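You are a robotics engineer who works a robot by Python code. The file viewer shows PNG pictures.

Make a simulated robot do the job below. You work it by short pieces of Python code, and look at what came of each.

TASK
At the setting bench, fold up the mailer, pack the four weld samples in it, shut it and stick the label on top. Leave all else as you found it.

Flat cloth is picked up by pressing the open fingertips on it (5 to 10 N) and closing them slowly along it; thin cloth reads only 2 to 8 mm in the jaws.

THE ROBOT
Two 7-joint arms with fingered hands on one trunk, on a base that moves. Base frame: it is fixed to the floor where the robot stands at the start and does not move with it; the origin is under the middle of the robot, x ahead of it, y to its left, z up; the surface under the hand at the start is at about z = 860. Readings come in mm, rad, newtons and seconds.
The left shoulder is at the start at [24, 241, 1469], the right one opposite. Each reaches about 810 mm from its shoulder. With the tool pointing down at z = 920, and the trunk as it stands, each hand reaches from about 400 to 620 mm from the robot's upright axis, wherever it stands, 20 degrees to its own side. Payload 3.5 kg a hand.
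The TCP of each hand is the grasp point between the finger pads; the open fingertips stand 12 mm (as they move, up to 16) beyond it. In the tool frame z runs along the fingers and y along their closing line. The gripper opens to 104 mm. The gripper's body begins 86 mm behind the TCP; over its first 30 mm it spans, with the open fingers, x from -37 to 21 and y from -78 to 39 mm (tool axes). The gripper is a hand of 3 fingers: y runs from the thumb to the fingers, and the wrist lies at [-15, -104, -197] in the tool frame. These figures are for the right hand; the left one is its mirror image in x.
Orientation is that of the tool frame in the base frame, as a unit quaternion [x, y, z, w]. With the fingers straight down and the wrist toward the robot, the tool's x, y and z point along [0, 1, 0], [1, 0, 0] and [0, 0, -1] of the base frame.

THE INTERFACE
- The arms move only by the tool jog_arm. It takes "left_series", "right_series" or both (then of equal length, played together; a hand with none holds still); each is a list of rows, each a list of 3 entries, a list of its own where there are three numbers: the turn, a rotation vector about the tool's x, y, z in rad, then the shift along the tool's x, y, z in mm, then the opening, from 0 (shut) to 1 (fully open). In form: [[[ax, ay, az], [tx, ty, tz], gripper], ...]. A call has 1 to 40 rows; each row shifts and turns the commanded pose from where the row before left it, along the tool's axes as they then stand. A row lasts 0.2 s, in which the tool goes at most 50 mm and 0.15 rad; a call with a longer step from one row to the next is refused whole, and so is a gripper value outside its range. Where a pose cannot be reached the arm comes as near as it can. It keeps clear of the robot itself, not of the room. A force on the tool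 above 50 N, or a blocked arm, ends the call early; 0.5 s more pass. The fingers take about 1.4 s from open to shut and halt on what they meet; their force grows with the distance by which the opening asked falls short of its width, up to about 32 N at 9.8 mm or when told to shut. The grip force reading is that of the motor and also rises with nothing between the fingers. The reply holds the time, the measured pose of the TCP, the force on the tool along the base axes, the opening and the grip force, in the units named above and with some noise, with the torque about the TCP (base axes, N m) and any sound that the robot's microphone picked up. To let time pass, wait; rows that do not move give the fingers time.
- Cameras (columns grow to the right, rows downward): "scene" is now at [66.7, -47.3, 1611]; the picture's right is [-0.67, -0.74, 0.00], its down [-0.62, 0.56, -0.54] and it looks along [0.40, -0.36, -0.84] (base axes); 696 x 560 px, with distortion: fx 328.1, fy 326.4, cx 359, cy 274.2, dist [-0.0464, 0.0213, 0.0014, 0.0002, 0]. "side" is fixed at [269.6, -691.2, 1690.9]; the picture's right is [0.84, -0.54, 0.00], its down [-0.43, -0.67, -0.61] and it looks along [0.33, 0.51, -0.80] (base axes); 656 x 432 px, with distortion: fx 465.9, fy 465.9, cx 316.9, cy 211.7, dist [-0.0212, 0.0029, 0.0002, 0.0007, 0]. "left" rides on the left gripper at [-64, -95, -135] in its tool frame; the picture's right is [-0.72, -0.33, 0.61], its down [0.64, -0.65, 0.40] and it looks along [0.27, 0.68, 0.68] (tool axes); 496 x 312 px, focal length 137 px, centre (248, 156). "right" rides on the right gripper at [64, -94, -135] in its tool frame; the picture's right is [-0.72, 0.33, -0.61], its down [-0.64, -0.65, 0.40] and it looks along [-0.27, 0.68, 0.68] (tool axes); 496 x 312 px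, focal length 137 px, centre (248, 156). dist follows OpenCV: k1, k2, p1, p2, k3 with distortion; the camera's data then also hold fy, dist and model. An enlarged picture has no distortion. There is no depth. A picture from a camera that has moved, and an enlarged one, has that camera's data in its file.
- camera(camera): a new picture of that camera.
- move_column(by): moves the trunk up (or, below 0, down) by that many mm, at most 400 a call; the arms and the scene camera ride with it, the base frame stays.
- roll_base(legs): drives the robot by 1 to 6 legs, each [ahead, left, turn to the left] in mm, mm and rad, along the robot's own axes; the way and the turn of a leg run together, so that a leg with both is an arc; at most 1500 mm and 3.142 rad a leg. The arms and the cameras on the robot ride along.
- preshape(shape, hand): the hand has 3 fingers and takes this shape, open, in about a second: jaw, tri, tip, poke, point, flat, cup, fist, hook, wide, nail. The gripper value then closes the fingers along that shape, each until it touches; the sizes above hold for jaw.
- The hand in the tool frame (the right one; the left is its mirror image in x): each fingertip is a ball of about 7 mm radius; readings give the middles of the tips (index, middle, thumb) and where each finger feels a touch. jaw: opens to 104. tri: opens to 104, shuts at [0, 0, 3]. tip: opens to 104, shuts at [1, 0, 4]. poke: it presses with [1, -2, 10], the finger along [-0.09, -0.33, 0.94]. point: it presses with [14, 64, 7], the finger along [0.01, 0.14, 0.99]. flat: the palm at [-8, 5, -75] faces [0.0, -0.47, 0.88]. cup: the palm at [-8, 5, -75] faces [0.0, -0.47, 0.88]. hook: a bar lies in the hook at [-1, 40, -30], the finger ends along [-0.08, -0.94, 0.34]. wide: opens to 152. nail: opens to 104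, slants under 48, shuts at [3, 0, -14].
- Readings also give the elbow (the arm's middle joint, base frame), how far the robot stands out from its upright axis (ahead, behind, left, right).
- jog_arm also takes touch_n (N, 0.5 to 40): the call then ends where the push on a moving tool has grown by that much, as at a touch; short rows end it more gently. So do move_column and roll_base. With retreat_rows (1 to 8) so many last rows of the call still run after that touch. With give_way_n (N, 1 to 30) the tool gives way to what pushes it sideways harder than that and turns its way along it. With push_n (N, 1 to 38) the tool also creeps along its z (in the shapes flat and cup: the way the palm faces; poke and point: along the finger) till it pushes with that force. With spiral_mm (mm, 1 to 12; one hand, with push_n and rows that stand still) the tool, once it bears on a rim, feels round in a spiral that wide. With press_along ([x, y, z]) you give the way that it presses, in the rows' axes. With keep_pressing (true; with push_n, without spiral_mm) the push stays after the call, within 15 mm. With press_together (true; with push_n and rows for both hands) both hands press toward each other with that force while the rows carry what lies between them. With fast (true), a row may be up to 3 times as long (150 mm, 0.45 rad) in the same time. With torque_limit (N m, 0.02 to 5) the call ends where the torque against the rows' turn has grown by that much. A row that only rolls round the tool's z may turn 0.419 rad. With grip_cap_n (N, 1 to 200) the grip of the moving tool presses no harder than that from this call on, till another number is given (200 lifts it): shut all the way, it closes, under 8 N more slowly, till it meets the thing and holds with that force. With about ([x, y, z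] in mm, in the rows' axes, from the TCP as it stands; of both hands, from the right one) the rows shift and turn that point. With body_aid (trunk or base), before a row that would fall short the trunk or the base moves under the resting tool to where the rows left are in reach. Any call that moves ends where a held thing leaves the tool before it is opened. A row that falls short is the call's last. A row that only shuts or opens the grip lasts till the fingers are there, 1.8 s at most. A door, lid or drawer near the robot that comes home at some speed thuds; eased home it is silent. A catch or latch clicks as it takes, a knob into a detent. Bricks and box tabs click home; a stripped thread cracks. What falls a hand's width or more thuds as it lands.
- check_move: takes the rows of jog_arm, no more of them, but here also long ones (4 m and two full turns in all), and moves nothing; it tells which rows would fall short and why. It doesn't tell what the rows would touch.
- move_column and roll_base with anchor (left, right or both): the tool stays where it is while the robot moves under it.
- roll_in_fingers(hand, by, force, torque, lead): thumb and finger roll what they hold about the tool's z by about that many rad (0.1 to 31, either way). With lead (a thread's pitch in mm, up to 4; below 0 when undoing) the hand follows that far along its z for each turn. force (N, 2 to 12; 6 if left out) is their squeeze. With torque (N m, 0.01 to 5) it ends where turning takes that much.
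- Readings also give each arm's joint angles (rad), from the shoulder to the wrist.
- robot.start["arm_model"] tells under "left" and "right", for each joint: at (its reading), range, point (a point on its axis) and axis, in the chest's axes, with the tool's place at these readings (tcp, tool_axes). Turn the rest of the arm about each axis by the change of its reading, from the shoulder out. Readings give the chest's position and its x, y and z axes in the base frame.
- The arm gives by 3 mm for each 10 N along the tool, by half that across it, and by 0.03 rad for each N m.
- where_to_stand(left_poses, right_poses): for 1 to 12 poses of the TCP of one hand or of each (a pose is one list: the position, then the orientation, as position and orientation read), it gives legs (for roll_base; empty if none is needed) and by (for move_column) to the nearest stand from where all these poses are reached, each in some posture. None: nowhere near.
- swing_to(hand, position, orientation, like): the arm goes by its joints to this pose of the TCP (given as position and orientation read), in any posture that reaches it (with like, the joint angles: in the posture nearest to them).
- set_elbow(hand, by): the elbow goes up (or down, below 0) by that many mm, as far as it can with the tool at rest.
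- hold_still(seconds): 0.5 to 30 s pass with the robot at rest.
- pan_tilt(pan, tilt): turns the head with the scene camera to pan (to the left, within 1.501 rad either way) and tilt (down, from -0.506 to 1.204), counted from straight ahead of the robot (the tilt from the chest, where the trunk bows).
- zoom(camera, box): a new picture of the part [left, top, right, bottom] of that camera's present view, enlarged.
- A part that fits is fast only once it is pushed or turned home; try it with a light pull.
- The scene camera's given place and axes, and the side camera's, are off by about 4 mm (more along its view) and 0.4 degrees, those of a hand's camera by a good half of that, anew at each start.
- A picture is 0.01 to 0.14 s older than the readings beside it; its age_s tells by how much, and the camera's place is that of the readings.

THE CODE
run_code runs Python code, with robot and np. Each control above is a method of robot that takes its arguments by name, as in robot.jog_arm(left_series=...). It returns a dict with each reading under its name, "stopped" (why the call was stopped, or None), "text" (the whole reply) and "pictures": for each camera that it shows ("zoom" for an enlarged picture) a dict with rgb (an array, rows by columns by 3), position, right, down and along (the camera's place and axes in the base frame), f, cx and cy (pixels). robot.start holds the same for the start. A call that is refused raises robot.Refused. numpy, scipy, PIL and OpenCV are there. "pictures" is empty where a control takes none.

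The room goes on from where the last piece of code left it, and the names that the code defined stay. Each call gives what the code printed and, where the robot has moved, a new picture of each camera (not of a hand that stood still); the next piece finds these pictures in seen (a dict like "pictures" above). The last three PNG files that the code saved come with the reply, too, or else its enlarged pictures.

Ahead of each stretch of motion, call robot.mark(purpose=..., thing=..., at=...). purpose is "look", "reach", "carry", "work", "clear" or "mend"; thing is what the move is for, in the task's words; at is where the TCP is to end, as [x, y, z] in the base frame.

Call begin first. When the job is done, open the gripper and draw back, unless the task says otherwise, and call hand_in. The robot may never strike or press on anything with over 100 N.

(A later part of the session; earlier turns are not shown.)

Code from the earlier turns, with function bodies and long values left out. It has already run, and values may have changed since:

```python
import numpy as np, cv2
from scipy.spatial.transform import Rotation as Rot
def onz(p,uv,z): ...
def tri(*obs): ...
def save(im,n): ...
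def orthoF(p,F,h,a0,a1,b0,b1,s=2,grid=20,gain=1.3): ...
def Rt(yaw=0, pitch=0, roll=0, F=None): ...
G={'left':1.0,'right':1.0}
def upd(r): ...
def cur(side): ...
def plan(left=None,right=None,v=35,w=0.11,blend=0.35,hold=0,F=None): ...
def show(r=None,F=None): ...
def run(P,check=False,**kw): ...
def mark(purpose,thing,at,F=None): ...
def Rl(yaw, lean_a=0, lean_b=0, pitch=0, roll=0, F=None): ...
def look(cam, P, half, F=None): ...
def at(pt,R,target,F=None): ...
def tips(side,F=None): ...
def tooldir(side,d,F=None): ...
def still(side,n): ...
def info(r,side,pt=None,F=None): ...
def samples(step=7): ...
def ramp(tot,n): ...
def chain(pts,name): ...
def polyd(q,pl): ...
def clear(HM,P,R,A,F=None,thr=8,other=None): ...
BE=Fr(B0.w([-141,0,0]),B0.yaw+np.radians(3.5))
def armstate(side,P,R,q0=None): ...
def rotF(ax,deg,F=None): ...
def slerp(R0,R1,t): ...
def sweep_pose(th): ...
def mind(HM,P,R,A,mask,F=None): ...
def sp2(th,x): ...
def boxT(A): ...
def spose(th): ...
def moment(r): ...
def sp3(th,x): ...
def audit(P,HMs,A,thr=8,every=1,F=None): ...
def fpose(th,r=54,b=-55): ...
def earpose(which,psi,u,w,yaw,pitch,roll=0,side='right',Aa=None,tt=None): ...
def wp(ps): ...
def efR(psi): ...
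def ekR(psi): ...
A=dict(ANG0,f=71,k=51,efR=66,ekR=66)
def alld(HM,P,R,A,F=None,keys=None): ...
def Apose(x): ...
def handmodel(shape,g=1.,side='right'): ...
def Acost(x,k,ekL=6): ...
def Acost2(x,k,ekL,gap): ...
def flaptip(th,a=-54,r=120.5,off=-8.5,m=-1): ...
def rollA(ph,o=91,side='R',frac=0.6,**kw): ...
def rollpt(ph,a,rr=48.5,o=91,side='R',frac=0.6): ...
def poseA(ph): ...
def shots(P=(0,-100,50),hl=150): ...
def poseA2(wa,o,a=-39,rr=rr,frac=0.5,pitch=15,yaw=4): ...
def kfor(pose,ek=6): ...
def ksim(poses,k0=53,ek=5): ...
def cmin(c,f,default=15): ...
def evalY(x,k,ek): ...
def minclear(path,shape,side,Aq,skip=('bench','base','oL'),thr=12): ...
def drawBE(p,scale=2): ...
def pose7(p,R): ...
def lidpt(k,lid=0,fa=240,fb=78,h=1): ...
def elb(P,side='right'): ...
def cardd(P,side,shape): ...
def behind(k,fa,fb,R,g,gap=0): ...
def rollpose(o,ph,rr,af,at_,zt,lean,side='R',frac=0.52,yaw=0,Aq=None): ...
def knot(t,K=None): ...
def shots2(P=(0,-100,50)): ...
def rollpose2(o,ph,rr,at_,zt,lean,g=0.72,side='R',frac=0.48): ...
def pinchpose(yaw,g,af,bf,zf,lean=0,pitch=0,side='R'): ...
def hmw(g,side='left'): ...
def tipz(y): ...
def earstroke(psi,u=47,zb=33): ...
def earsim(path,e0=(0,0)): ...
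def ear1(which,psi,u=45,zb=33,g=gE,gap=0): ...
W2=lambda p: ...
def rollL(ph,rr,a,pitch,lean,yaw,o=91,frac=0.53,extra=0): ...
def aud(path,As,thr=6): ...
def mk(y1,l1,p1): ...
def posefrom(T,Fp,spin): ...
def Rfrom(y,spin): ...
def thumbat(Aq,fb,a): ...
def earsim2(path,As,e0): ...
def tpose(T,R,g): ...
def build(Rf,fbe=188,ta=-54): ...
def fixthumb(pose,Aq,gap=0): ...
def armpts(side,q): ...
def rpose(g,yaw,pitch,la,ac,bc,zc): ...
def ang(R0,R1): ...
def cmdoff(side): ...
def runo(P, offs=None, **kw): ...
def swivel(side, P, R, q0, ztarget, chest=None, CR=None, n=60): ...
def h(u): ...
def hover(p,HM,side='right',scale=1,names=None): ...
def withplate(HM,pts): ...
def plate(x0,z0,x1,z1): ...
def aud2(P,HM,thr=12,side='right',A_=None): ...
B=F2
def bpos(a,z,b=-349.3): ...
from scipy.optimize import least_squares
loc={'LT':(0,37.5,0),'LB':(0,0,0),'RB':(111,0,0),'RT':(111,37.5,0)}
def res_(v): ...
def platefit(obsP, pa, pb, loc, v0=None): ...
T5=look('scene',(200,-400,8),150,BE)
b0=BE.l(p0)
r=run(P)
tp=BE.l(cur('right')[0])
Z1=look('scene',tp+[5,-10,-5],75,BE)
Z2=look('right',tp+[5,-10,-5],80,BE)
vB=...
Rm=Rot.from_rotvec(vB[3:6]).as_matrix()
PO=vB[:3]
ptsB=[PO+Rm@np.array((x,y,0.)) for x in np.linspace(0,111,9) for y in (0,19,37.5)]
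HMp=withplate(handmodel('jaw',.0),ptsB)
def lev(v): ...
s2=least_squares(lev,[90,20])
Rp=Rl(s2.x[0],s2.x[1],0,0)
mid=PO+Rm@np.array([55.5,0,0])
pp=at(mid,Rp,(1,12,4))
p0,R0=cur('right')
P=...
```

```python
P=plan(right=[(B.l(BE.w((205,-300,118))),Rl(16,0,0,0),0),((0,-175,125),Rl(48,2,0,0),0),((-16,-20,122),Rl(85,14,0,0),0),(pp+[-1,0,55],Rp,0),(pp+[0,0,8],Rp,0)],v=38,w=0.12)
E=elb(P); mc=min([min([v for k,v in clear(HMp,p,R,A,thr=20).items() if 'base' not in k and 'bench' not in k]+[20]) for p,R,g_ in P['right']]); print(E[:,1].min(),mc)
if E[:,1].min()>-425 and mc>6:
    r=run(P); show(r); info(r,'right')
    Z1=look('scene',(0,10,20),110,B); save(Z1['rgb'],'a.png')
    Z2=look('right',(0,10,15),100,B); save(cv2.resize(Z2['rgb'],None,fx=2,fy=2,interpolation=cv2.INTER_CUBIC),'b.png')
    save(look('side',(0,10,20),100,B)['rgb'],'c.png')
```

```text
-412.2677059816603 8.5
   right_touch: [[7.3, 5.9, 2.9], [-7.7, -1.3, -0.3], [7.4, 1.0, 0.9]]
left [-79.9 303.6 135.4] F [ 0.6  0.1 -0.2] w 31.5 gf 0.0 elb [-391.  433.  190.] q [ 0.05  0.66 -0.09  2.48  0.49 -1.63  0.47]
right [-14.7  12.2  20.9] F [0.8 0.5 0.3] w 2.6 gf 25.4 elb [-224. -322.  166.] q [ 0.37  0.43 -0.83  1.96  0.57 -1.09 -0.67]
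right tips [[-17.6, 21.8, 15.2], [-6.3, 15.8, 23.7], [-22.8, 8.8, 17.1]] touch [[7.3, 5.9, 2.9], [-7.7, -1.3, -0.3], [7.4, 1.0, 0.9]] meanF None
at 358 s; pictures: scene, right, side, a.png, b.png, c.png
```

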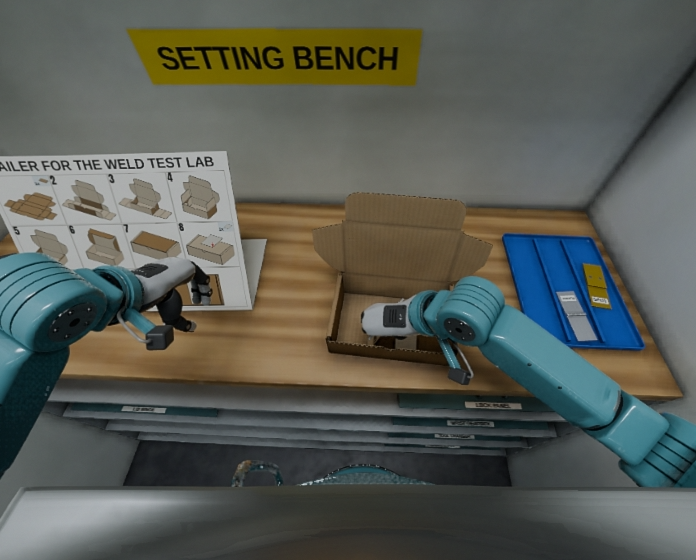

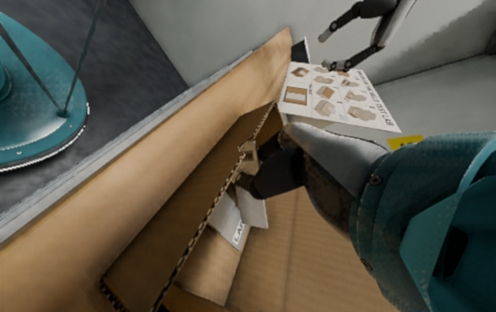

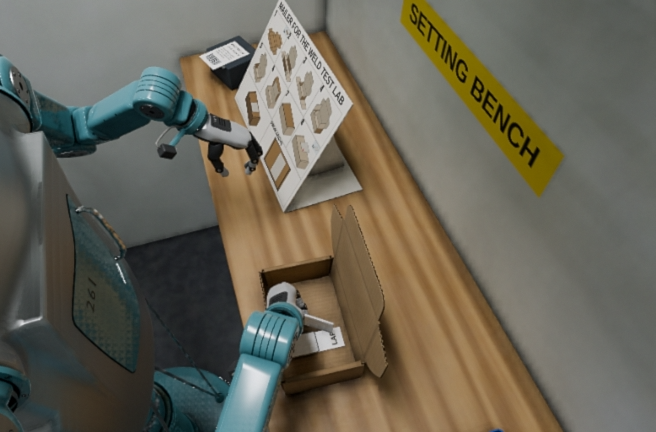

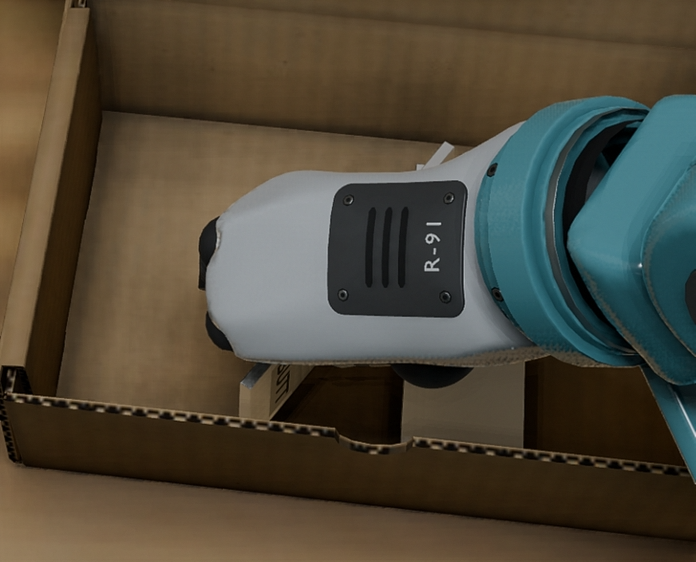

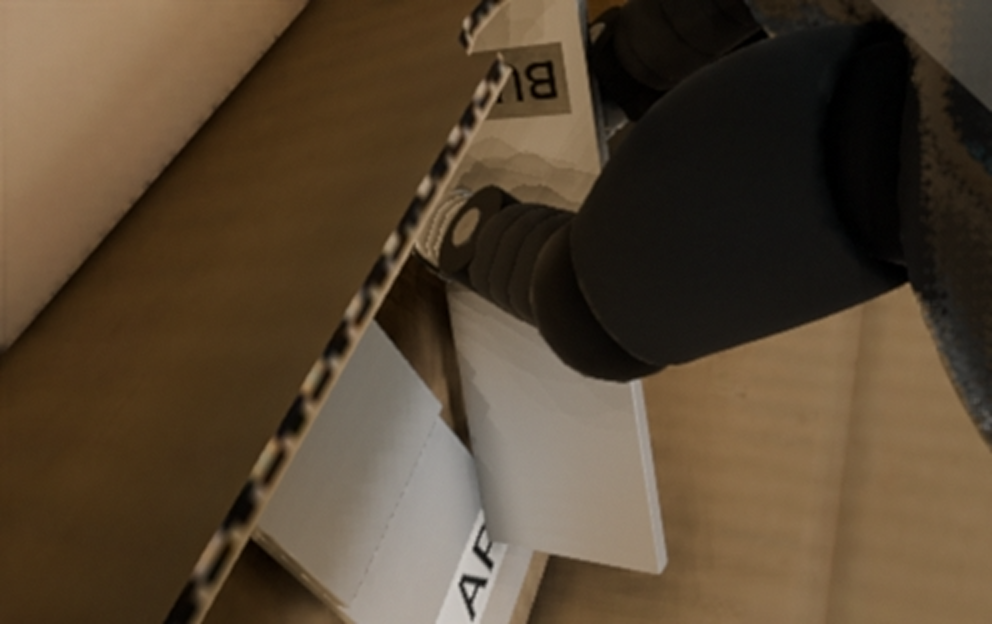

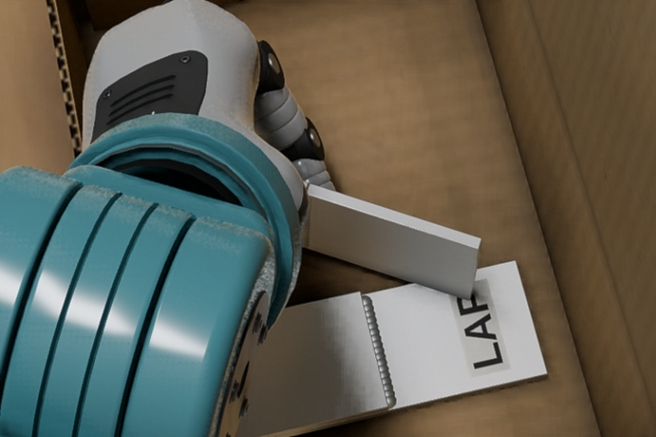

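```python
Z3=look('side',(0,10,20),100,B)
for n,obs in [('RT',[(Z2,h((660,573))),(Z3,(478,249))]),('RB',[(Z2,h((492,542))),(Z3,(472,298))]),('RT back',[(Z2,h((667,563))),(Z3,(481,239)),(Z1,(446,142))])]:
    X,res=tri(*obs); print(n,B.l(X).round(1),res)
for z in (40,46,52): print('near top',z,B.l(onz(Z1,(249,387),860+z)).round(1))
for u in [(515,261),(547,375),(361,292)]: print('LAP',B.l(onz(Z3,u,864.5)).round(1))
print(tips('right'))
```

```text
RT [ 38.7 -20.   43.7] [0.8 0.8]
RB [ 38.1 -19.7   6. ] [0.6 0.6]
RT back [ 40.1 -17.5  44. ] [0.9 0.6 0.4]
near top 40 [-50.6  36.7  40. ]
near top 46 [-53.4  36.5  46. ]
near top 52 [-56.1  36.3  52. ]
LAP [ 54.5 -11.    4.5]
LAP [ 54.5 -48.9   4.5]
LAP [ 5.1 -9.9  4.5]
[[-17.6  21.8  15.2]
 [ -6.3  15.8  23.7]
 [-22.8   8.8  17.1]]
at 358 s; pictures: 916_zoom.png
```

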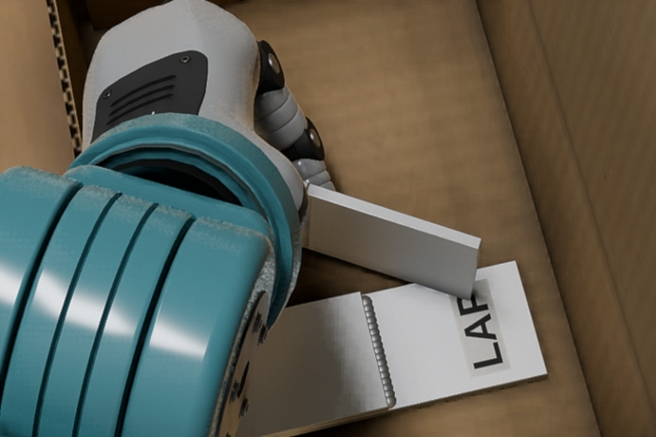

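```python
p0,R0=cur('right'); Q0=B.w((-18,14.5,9.5))
def rigid(t_rot,t_lean,Q):
    M=B.R@Rot.from_euler('x',-15*t_lean,degrees=True).as_matrix()@Rot.from_euler('z',30*t_rot,degrees=True).as_matrix()@B.R.T
    return (B.w(Q)+M@(p0-Q0),M@R0,0.0)
path=[rigid(.1,0,(-18,14.5,12.5)),rigid(.3,.1,(-17,14.5,13)),rigid(.5,.3,(-16,14,13)),rigid(.7,.55,(-14.5,13,12)),rigid(.88,.8,(-13.5,12.5,10.5)),rigid(1,1,(-13,12,8))]
aud2({'right':path},handmodel('jaw',0.0),thr=14)
mark('carry','BUTT weld sample',B.l(path[-1][0]))
r=run({'right':path},touch_n=5); show(r); info(r,'right')
Z1=look('scene',(0,10,20),110,B); save(Z1['rgb'],'a.png')
Z2=look('right',(0,10,15),100,B); save(cv2.resize(Z2['rgb'],None,fx=2,fy=2,interpolation=cv2.INTER_CUBIC),'b.png')
Z3=look('side',(0,10,20),100,B); save(Z3['rgb'],'c.png')
```

```text
[-15.  12.  24.] 0 [ 0.4   0.44 -0.84  1.96  0.63 -1.09 -0.72] [-128. -326.  169.] {'index/base': 12.1, 'indextip/base': 8.8, 'indextip/bench': 10.8, 'thumbtip/base': 12.2}
[-13.  13.  24.] 0 [ 0.46  0.46 -0.87  1.92  0.73 -1.1  -0.83] [-114. -328.  177.] {'index/base': 12.4, 'indextip/base': 9.1, 'indextip/bench': 11.1, 'thumbtip/base': 12.9}
[-12.  14.  24.] 0 [ 0.53  0.45 -0.91  1.88  0.82 -1.15 -0.92] [ -97. -325.  185.] {'index/base': 11.9, 'index/bench': 13.9, 'indextip/base': 8.9, 'indextip/bench': 10.9, 'thumbtip/base': 13.3}
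[-11.  14.  23.] 0 [ 0.6   0.43 -0.95  1.83  0.89 -1.22 -1.  ] [ -79. -318.  193.] {'index/base': 10.4, 'index/bench': 12.4, 'index/f': 13.2, 'indextip/base': 7.6, 'indextip/bench': 9.6, 'middletip/base': 12.8, 'thumbtip/base': 12.7}
[-10.  14.  22.] 0 [ 0.66  0.4  -0.98  1.77  0.94 -1.29 -1.07] [ -64. -309.  200.] {'index/base': 8.5, 'index/bench': 10.5, 'index/f': 11.9, 'indextip/base': 5.8, 'indextip/bench': 7.8, 'middle/base': 12.0, 'middletip/base': 10.3, 'middletip/bench': 12.3, 'thumbtip/base': 11.4, 'thumbtip/bench': 13.4}
[-9. 15. 19.] 0 [ 0.7   0.37 -1.01  1.72  0.97 -1.34 -1.12] [ -54. -299.  205.] {'index/base': 5.6, 'index/bench': 7.6, 'index/f': 10.4, 'indextip/base': 3.1, 'indextip/bench': 5.1, 'middle/base': 8.5, 'middle/bench': 10.5, 'middletip/base': 6.9, 'middletip/bench': 8.9, 'thumb/base': 13.7, 'thumbtip/base': 9.0, 'thumbtip/bench': 11.0}
   right_touch: [[1.3, -7.6, -2.7], [-12.5, 6.6, 3.5], [-13.5, 3.6, -1.9]]
left [-79.7 303.5 135.4] F [ 0.2 -0.  -0.5] w 31.5 gf 0.0 elb [-391.  433.  190.] q [ 0.05  0.66 -0.1   2.48  0.49 -1.63  0.47]
right [-7.6 15.3 20.1] F [ 0.8  0.1 -0.9] w 3.0 gf 25.3 elb [-145. -295.  204.] q [ 0.7   0.37 -1.01  1.72  0.97 -1.34 -1.12]
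right tips [[-9.6, 8.9, 20.1], [-4.1, 28.2, 15.1], [2.4, 26.1, 27.9]] touch [[1.3, -7.6, -2.7], [-12.5, 6.6, 3.5], [-13.5, 3.6, -1.9]] meanF None
at 360 s; pictures: scene, right, side, a.png, b.png, c.png
```

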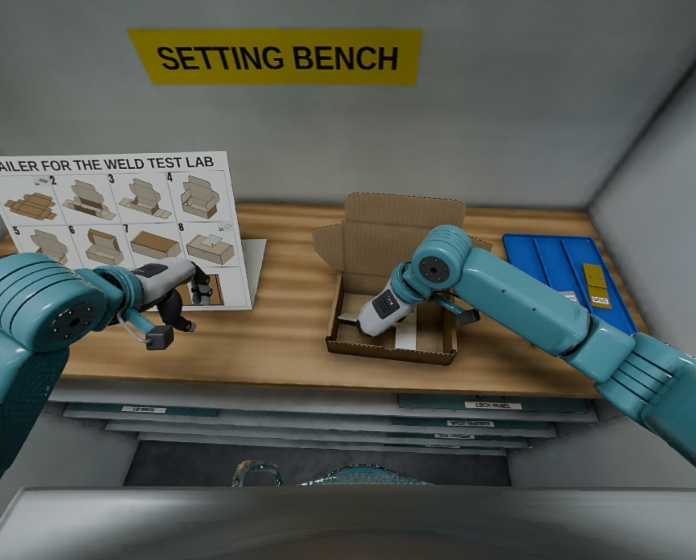

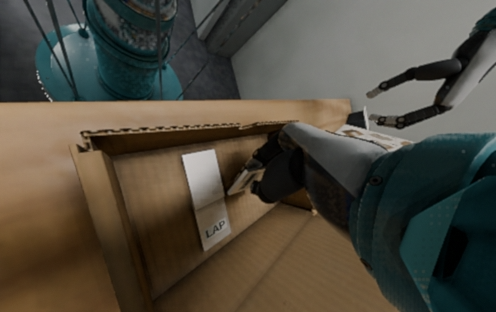

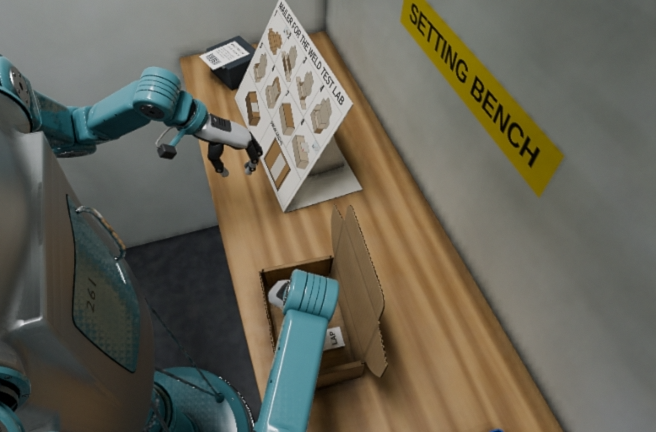

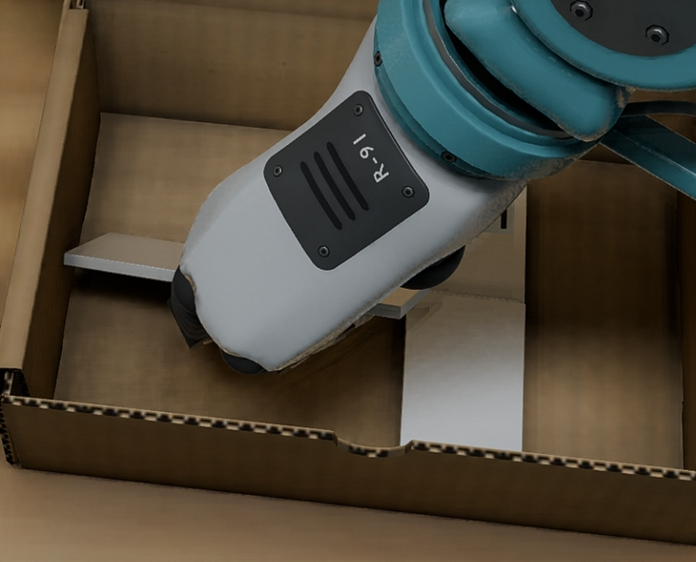

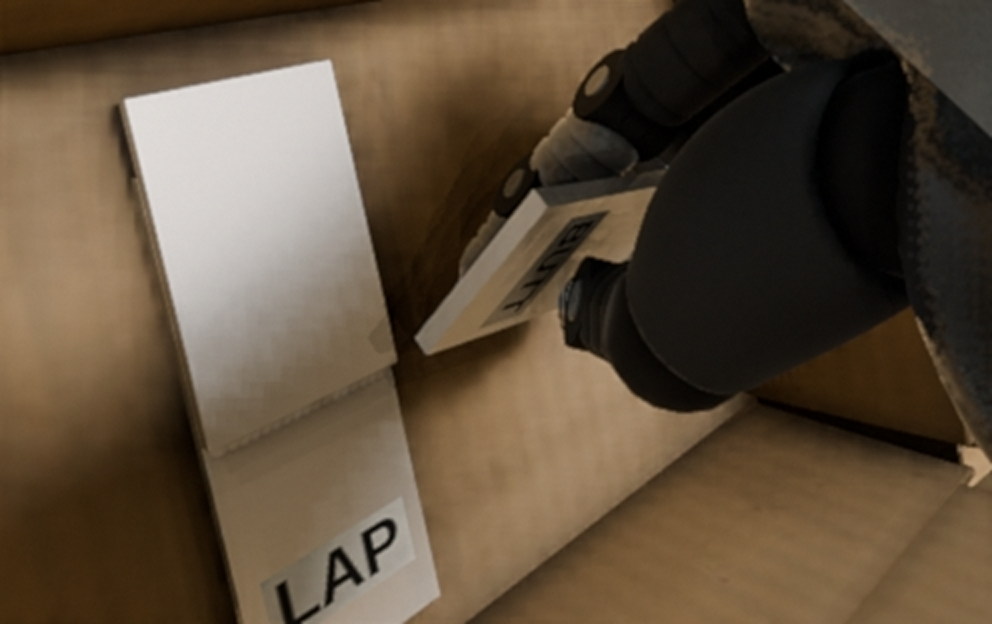

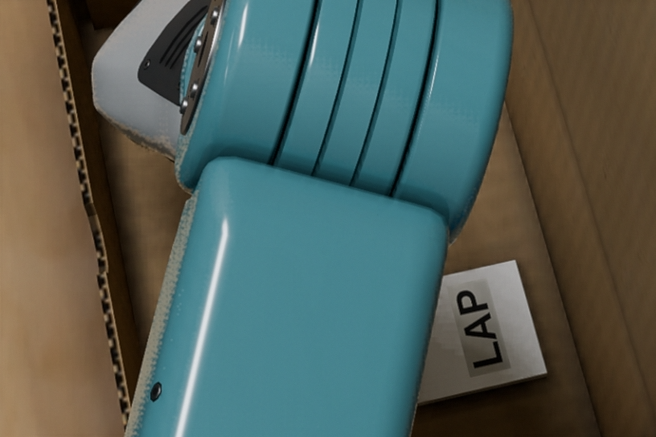

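```python
p0,R0=cur('right')
for n,obs in [('right end top',[(Z2,h((548,203))),(Z1,(402,309))]),('right end top 2',[(Z2,h((535,190))),(Z1,(400,318))]),('right end bottom',[(Z2,h((427,355))),(Z1,(428,290))])]:
    X,res=tri(*obs); print(n,B.l(X).round(1),res)
for z in (25,30,35,40,45): print('left top',z,B.l(onz(Z1,(65,254),860+z)).round(1))
for z in (2,6,10,14): print('left bottom',z,B.l(onz(Z1,(108,234),860+z)).round(1))
save(look('scene',(0,80,20),50,B)['rgb'],'a.png'); save(look('scene',(0,0,20),50,B)['rgb'],'b.png')
save(cv2.resize(look('left',(0,50,40),100,B)['rgb'],None,fx=2,fy=2,interpolation=cv2.INTER_CUBIC),'c.png')
```

```text
right end top [-27.8  -6.7  56.4] [0.7 0.7]
right end top 2 [-29.7  -6.4  53.9] [0.9 0.9]
right end bottom [ -3.8 -15.6  27.1] [0.5 0.5]
left top 25 [ -3.9 100.5  25. ]
left top 30 [-6.5 99.8 30. ]
left top 35 [-9.2 99.  35. ]
left top 40 [-11.8  98.3  40. ]
left top 45 [-14.5  97.6  45. ]
left bottom 2 [17.5 90.7  2. ]
left bottom 6 [15.3 90.2  6. ]
left bottom 10 [13.1 89.7 10. ]
left bottom 14 [10.9 89.2 14. ]
at 360 s; pictures: a.png, b.png, c.png
```

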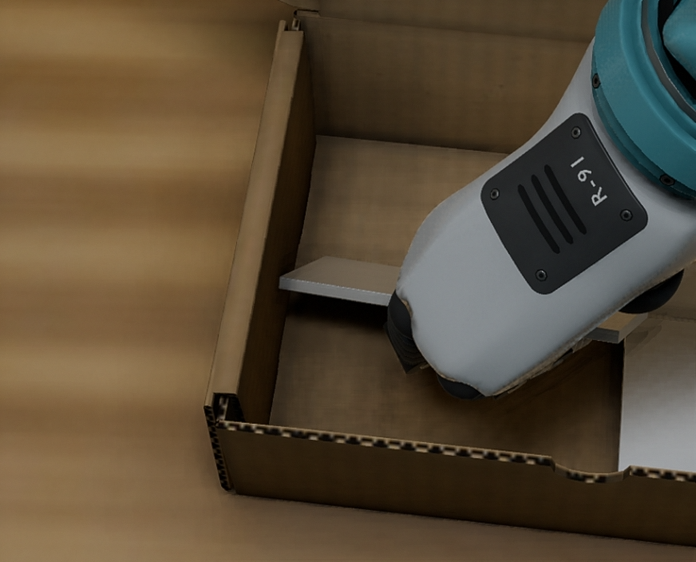

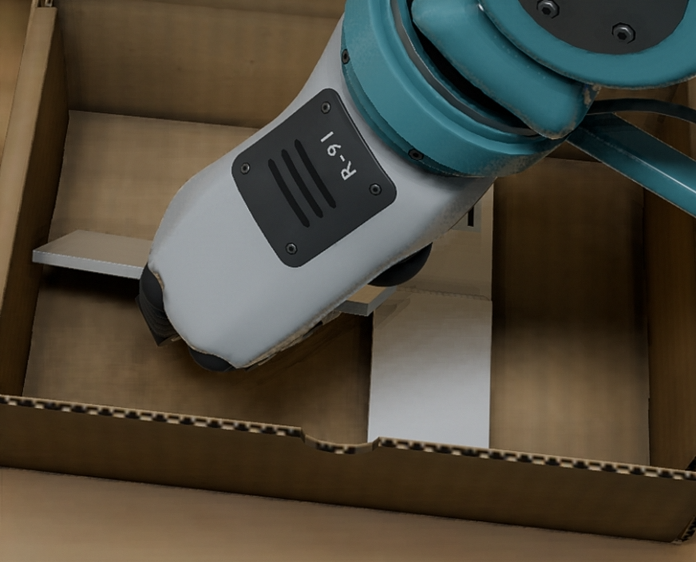

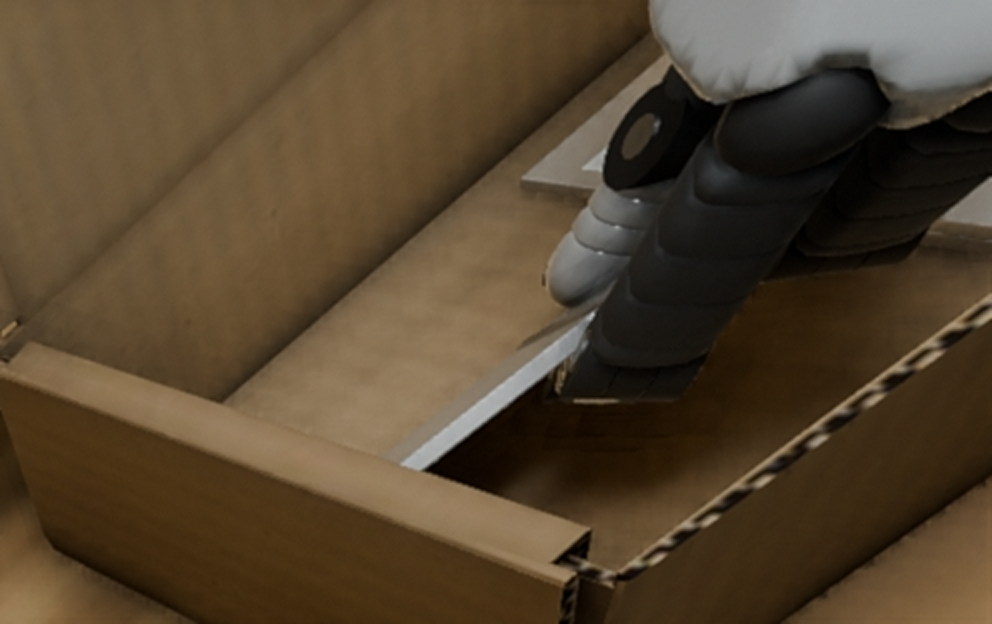

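```python
p0,R0=cur('right')
path=[(p0+B.R@np.array(d,float),R0,0.0) for d in ((3,-3,0.5),(11,-6,0.5),(21,-7,0),(29,-7,-1))]
path2=[(p0+B.R@np.array(d,float),R0,g_) for d,g_ in (((29,-7,-1),.12),((27,-7,-0.5),.25),((22,-7,0.5),.38),((15,-7,1.5),.5),((8,-7,1.5),.5),((2,-7,1.5),.5))]
aud2({'right':path+path2},lambda g_:handmodel('jaw',g_),thr=12)
mark('mend','BUTT weld sample',B.l(path[-1][0]))
r=run({'right':path},touch_n=5); show(r); info(r,'right')
Z1=look('scene',(10,20,20),110,B); save(Z1['rgb'],'a.png')
Z2=look('right',(10,20,15),100,B); save(cv2.resize(Z2['rgb'],None,fx=2,fy=2,interpolation=cv2.INTER_CUBIC),'b.png')
save(cv2.resize(look('left',(10,50,40),100,B)['rgb'],None,fx=2,fy=2,interpolation=cv2.INTER_CUBIC),'c.png')
```

```text
[-5. 12. 21.] 0 [ 0.71  0.37 -1.    1.71  0.98 -1.34 -1.13] [ -52. -301.  206.] {'index/base': 7.1, 'index/bench': 9.1, 'indextip/base': 4.6, 'indextip/bench': 6.6, 'middle/base': 10.0, 'middle/bench': 12.0, 'middletip/base': 8.4, 'middletip/bench': 10.4, 'thumbtip/base': 10.5}
[ 3.  9. 21.] 0 [ 0.72  0.37 -1.    1.68  1.   -1.34 -1.16] [ -50. -301.  208.] {'index/base': 7.1, 'index/bench': 9.1, 'indextip/base': 4.6, 'indextip/bench': 6.6, 'middle/base': 10.0, 'middle/bench': 12.0, 'middletip/base': 8.4, 'middletip/bench': 10.4, 'thumbtip/base': 10.5}
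[13.  8. 20.] 0 [ 0.74  0.37 -0.99  1.64  1.01 -1.33 -1.19] [ -46. -298.  211.] {'index/base': 6.6, 'index/bench': 8.6, 'indextip/base': 4.1, 'indextip/bench': 6.1, 'middle/base': 9.5, 'middle/bench': 11.5, 'middletip/base': 7.9, 'middletip/bench': 9.9, 'thumbtip/base': 10.0, 'thumbtip/bench': 12.0}
[21.  8. 19.] 0 [ 0.75  0.36 -0.99  1.61  1.02 -1.33 -1.21] [ -43. -296.  213.] {'index/base': 5.6, 'index/bench': 7.6, 'indextip/base': 3.1, 'indextip/bench': 5.1, 'middle/base': 8.5, 'middle/bench': 10.5, 'middletip/base': 6.9, 'middletip/bench': 8.9, 'thumbtip/base': 9.0, 'thumbtip/bench': 11.0}
[21.  8. 19.] 0 [ 0.75  0.36 -0.99  1.61  1.02 -1.33 -1.21] [ -43. -296.  213.] {'index/base': 4.5, 'index/bench': 6.5, 'indextip/base': 1.6, 'indextip/bench': 3.6, 'middle/base': 7.3, 'middle/bench': 9.3, 'middletip/base': 5.4, 'middletip/bench': 7.4, 'thumbtip/base': 10.4}
[19.  8. 20.] 0 [ 0.75  0.36 -0.99  1.61  1.02 -1.33 -1.2 ] [ -43. -296.  213.] {'index/base': 3.9, 'index/bench': 5.9, 'indextip/base': 0.6, 'indextip/bench': 2.6, 'middle/base': 6.6, 'middle/bench': 8.6, 'middletip/base': 4.4, 'middletip/bench': 6.4}
[14.  8. 21.] 0 [ 0.74  0.37 -0.99  1.64  1.01 -1.33 -1.19] [ -45. -298.  211.] {'index/base': 3.6, 'index/bench': 5.6, 'indextip/base': 0.0, 'indextip/bench': 2.0, 'middle/base': 6.3, 'middle/bench': 8.3, 'middletip/base': 3.8, 'middletip/bench': 5.8}
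[ 7.  8. 22.] 0 [ 0.73  0.37 -0.99  1.67  1.01 -1.34 -1.17] [ -48. -301.  210.] {'index/base': 5.3, 'index/bench': 7.3, 'indextip/base': -0.4, 'indextip/bench': 1.6, 'middle/base': 6.2, 'middle/bench': 8.2, 'middletip/base': 3.4, 'middletip/bench': 5.4}
[ 0.  8. 22.] 0 [ 0.72  0.38 -1.    1.7   0.99 -1.34 -1.15] [ -51. -303.  208.] {'index/base': 5.3, 'index/bench': 7.3, 'indextip/base': -0.4, 'indextip/bench': 1.6, 'middle/base': 6.2, 'middle/bench': 8.2, 'middletip/base': 3.4, 'middletip/bench': 5.4}
[-6.  8. 22.] 0 [ 0.71  0.39 -1.    1.72  0.99 -1.34 -1.13] [ -54. -304.  207.] {'index/base': 5.3, 'index/bench': 7.3, 'indextip/base': -0.4, 'indextip/bench': 1.6, 'middle/base': 6.2, 'middle/bench': 8.2, 'middletip/base': 3.4, 'middletip/bench': 5.4}
   right_touch: [[1.6, -9.4, -3.1], [-12.5, 7.4, 4.2], [-12.7, 5.2, -2.7]]
left [-79.8 303.6 135.3] F [-0.1 -0.3  0.4] w 31.5 gf 0.1 elb [-391.  433.  190.] q [ 0.05  0.66 -0.09  2.48  0.49 -1.63  0.47]
right [19.9  6.5 19.3] F [-0.8 -0.3 -0.5] w 0.0 gf 25.3 elb [-131. -293.  215.] q [ 0.75  0.36 -0.99  1.61  1.02 -1.33 -1.2 ]
right tips [[18.8, -0.9, 21.2], [24.2, 18.7, 15.1], [29.5, 18.6, 26.4]] touch [[1.6, -9.4, -3.1], [-12.5, 7.4, 4.2], [-12.7, 5.2, -2.7]] meanF None
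at 362 s; pictures: scene, right, side, a.png, b.png, c.png
```

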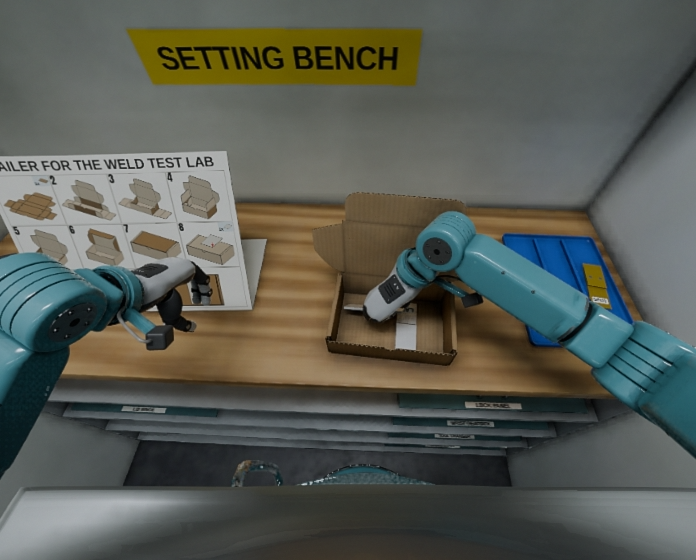

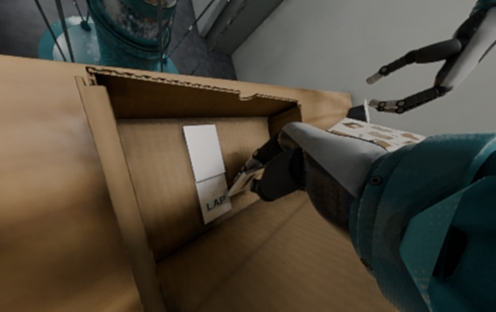

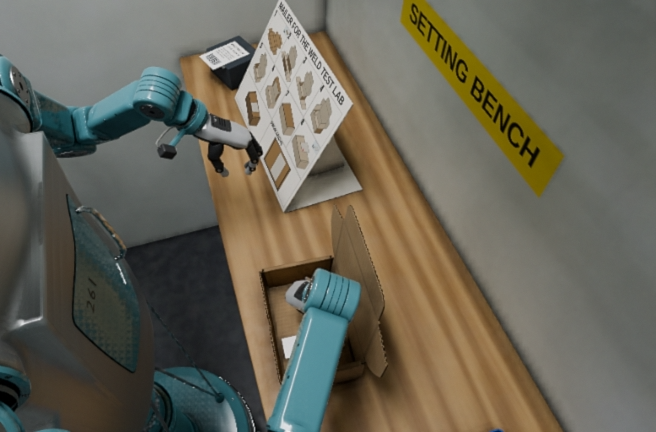

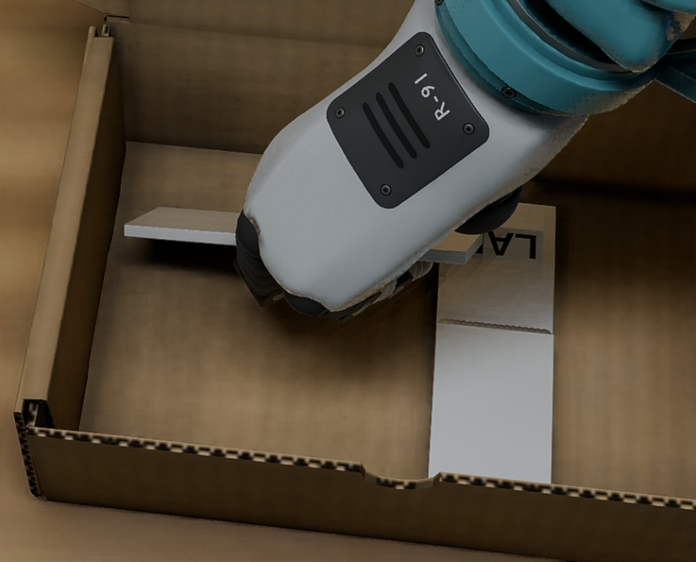

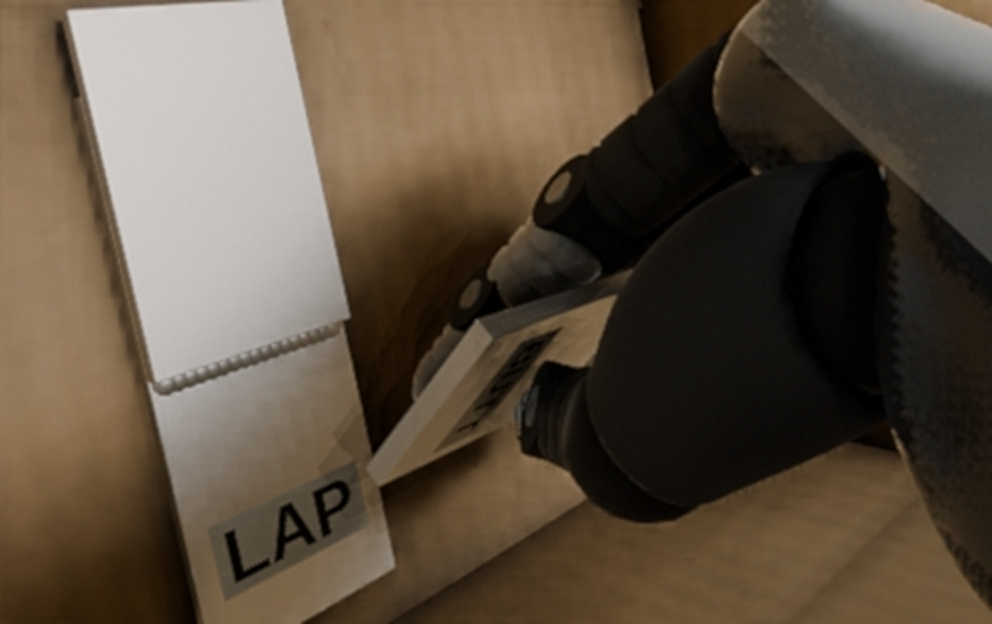

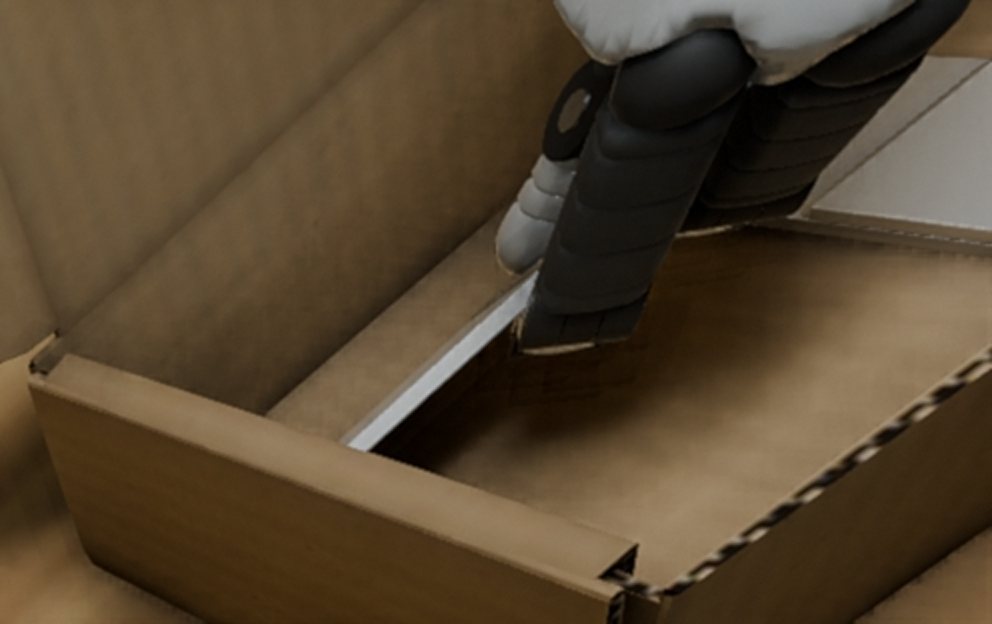

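```python
p0,R0=cur('right')
path2=[(p0+B.R@np.array(d,float),R0,g_) for d,g_ in (((0,0,0),.1),((-2,0,1),.22),((-6,0,2.2),.35),((-13,0,3.5),.48),((-21,0,4),.5),((-28,0,4),.5),((-32,0,4),.5))]
mark('clear','BUTT weld sample',B.l(path2[-1][0]))
r=run({'right':path2}); show(r); info(r,'right')
Z1=look('scene',(10,20,20),110,B); save(Z1['rgb'],'a.png')
Z2=look('right',(10,20,15),100,B); save(cv2.resize(Z2['rgb'],None,fx=2,fy=2,interpolation=cv2.INTER_CUBIC),'b.png')
save(cv2.resize(look('left',(10,50,40),100,B)['rgb'],None,fx=2,fy=2,interpolation=cv2.INTER_CUBIC),'c.png')
```

```text
right_touch: [[9.8, 40.1, 11.9], -, -]
left [-80.  303.7 135.2] F [0.4 0.  0.4] w 31.5 gf 0.1 elb [-391.  433.  190.] q [ 0.05  0.66 -0.1   2.48  0.49 -1.63  0.47]
right [-11.9   8.4  26. ] F [0.8 1.  6.2] w 54.6 gf 0.1 elb [-149. -300.  201.] q [ 0.68  0.39 -0.98  1.75  0.97 -1.36 -1.12]
right tips [[-35.1, 36.0, 12.5], [-18.8, 41.7, 18.0], [6.6, -19.8, 31.9]] touch [[9.8, 40.1, 11.9], None, None] meanF None
at 364 s; pictures: scene, right, side, a.png, b.png, c.png
```

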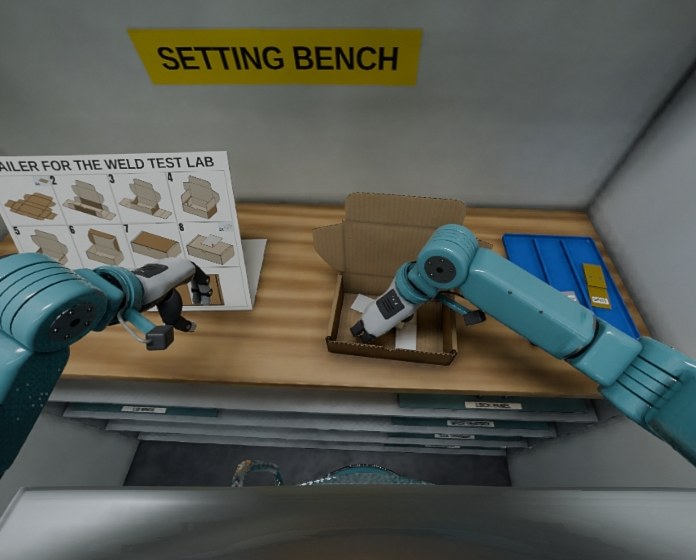

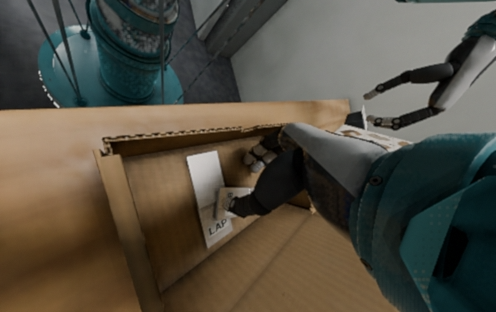

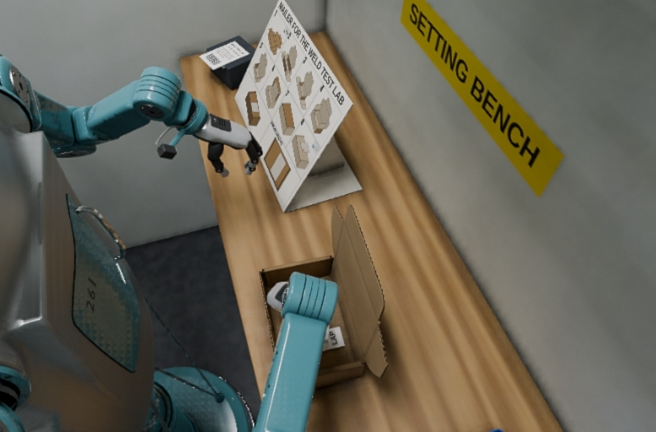

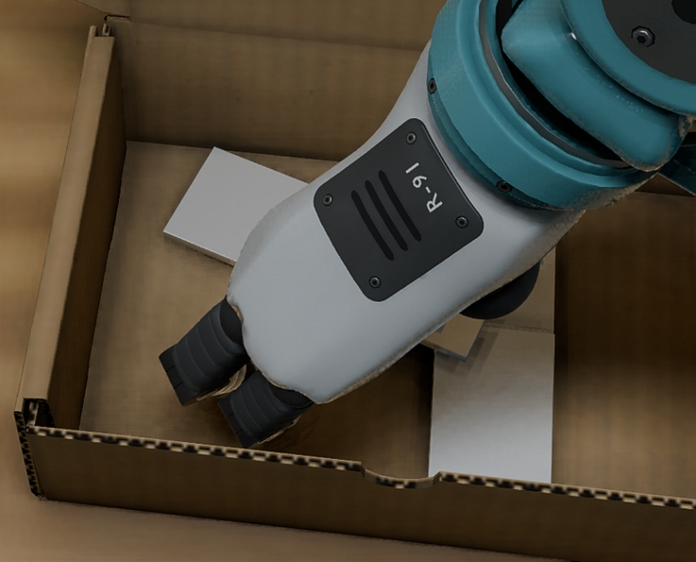

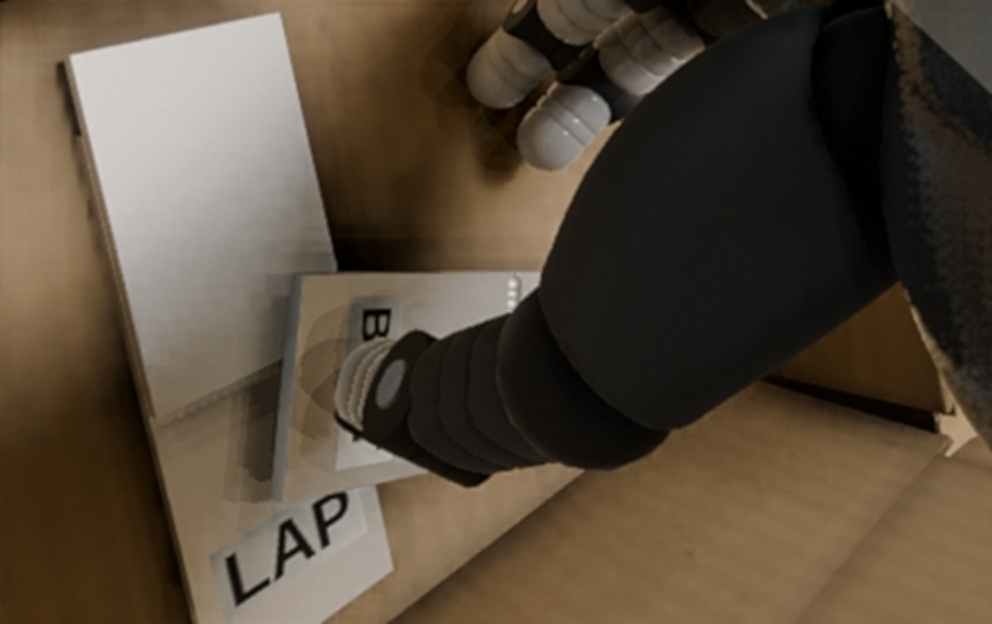

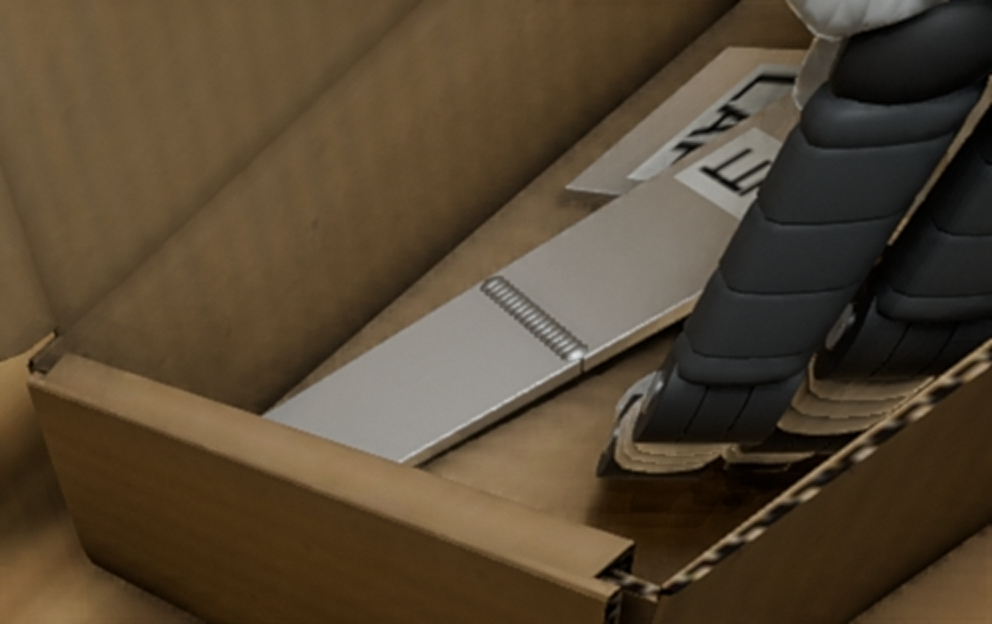

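```python
p0,R0=cur('right'); b0=B.l(p0); off=cmdoff('right'); print(off)
RF=Rt(3.8,0,0,BE); pre=np.array([151,-383,48])
P=plan(right=[(b0+[2,0,25],R0,0.5),((-8,-5,105),Rl(100,10,0,0),0.5),((0,-175,112),Rl(48,0,0,0),.5),(B.l(BE.w((150,-350,90))),Rt(8,0,0,BE),.5),(B.l(BE.w(pre)),RF,.5)],v=42,w=0.14)
aud2(P,lambda g_:handmodel('jaw',g_),thr=12)
```

```text
[-0.2134 -1.2293 -3.8047]
[-10.   8.  44.] 0 [ 0.71  0.39 -0.97  1.79  0.99 -1.41 -1.09] [ -52. -305.  208.] {}
[-9.  5. 64.] 0 [ 0.7   0.41 -0.91  1.84  1.01 -1.42 -0.99] [ -53. -311.  210.] {}
[-9.  1. 80.] 0 [ 0.68  0.42 -0.85  1.88  1.03 -1.42 -0.88] [ -58. -317.  209.] {}
[-8. -4. 95.] 0 [ 0.66  0.45 -0.79  1.93  1.04 -1.42 -0.77] [ -63. -325.  208.] {}
[ -7. -17. 105.] 0 [ 0.63  0.48 -0.73  1.98  1.04 -1.41 -0.66] [ -72. -337.  207.] {}
[ -6. -40. 106.] 0 [ 0.57  0.54 -0.67  2.04  1.02 -1.39 -0.56] [ -88. -355.  206.] {}
[ -5. -65. 107.] 0 [ 0.51  0.61 -0.61  2.09  1.   -1.37 -0.46] [-104. -373.  207.] {}
[ -4. -90. 108.] 0 [ 0.45  0.66 -0.54  2.14  0.98 -1.35 -0.36] [-121. -389.  209.] {}
[  -3. -114.  109.] 0 [ 0.38  0.72 -0.47  2.17  0.97 -1.33 -0.26] [-138. -404.  213.] {}
[  -1. -139.  110.] 0 [ 0.31  0.77 -0.39  2.2   0.95 -1.31 -0.17] [-155. -418.  218.] {}
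[   3. -166.  110.] 0 [ 0.24  0.82 -0.31  2.21  0.94 -1.29 -0.08] [-171. -430.  224.] {}
[  10. -195.  108.] 0 [ 0.16  0.85 -0.23  2.21  0.92 -1.26 -0.  ] [-186. -440.  230.] {}
[  21. -226.  105.] 0 [ 0.1   0.88 -0.15  2.18  0.9  -1.23  0.06] [-199. -448.  236.] {}
[  34. -260.  100.] 0 [ 0.05  0.9  -0.07  2.14  0.87 -1.2   0.12] [-209. -452.  239.] {}
[  47. -293.   95.] 0 [ 0.01  0.9  -0.01  2.08  0.83 -1.18  0.17] [-215. -454.  241.] {}
[  60. -327.   87.] 0 [-0.01  0.89  0.04  2.01  0.79 -1.16  0.22] [-218. -454.  239.] {}
[  64. -350.   62.] 0 [-0.04  0.87  0.05  1.93  0.76 -1.09  0.2 ] [-226. -450.  234.] {}
[  65. -361.   48.] 0 [-0.05  0.86  0.05  1.88  0.75 -1.05  0.19] [-229. -447.  231.] {}
at 364 s; pictures: scene, side
```

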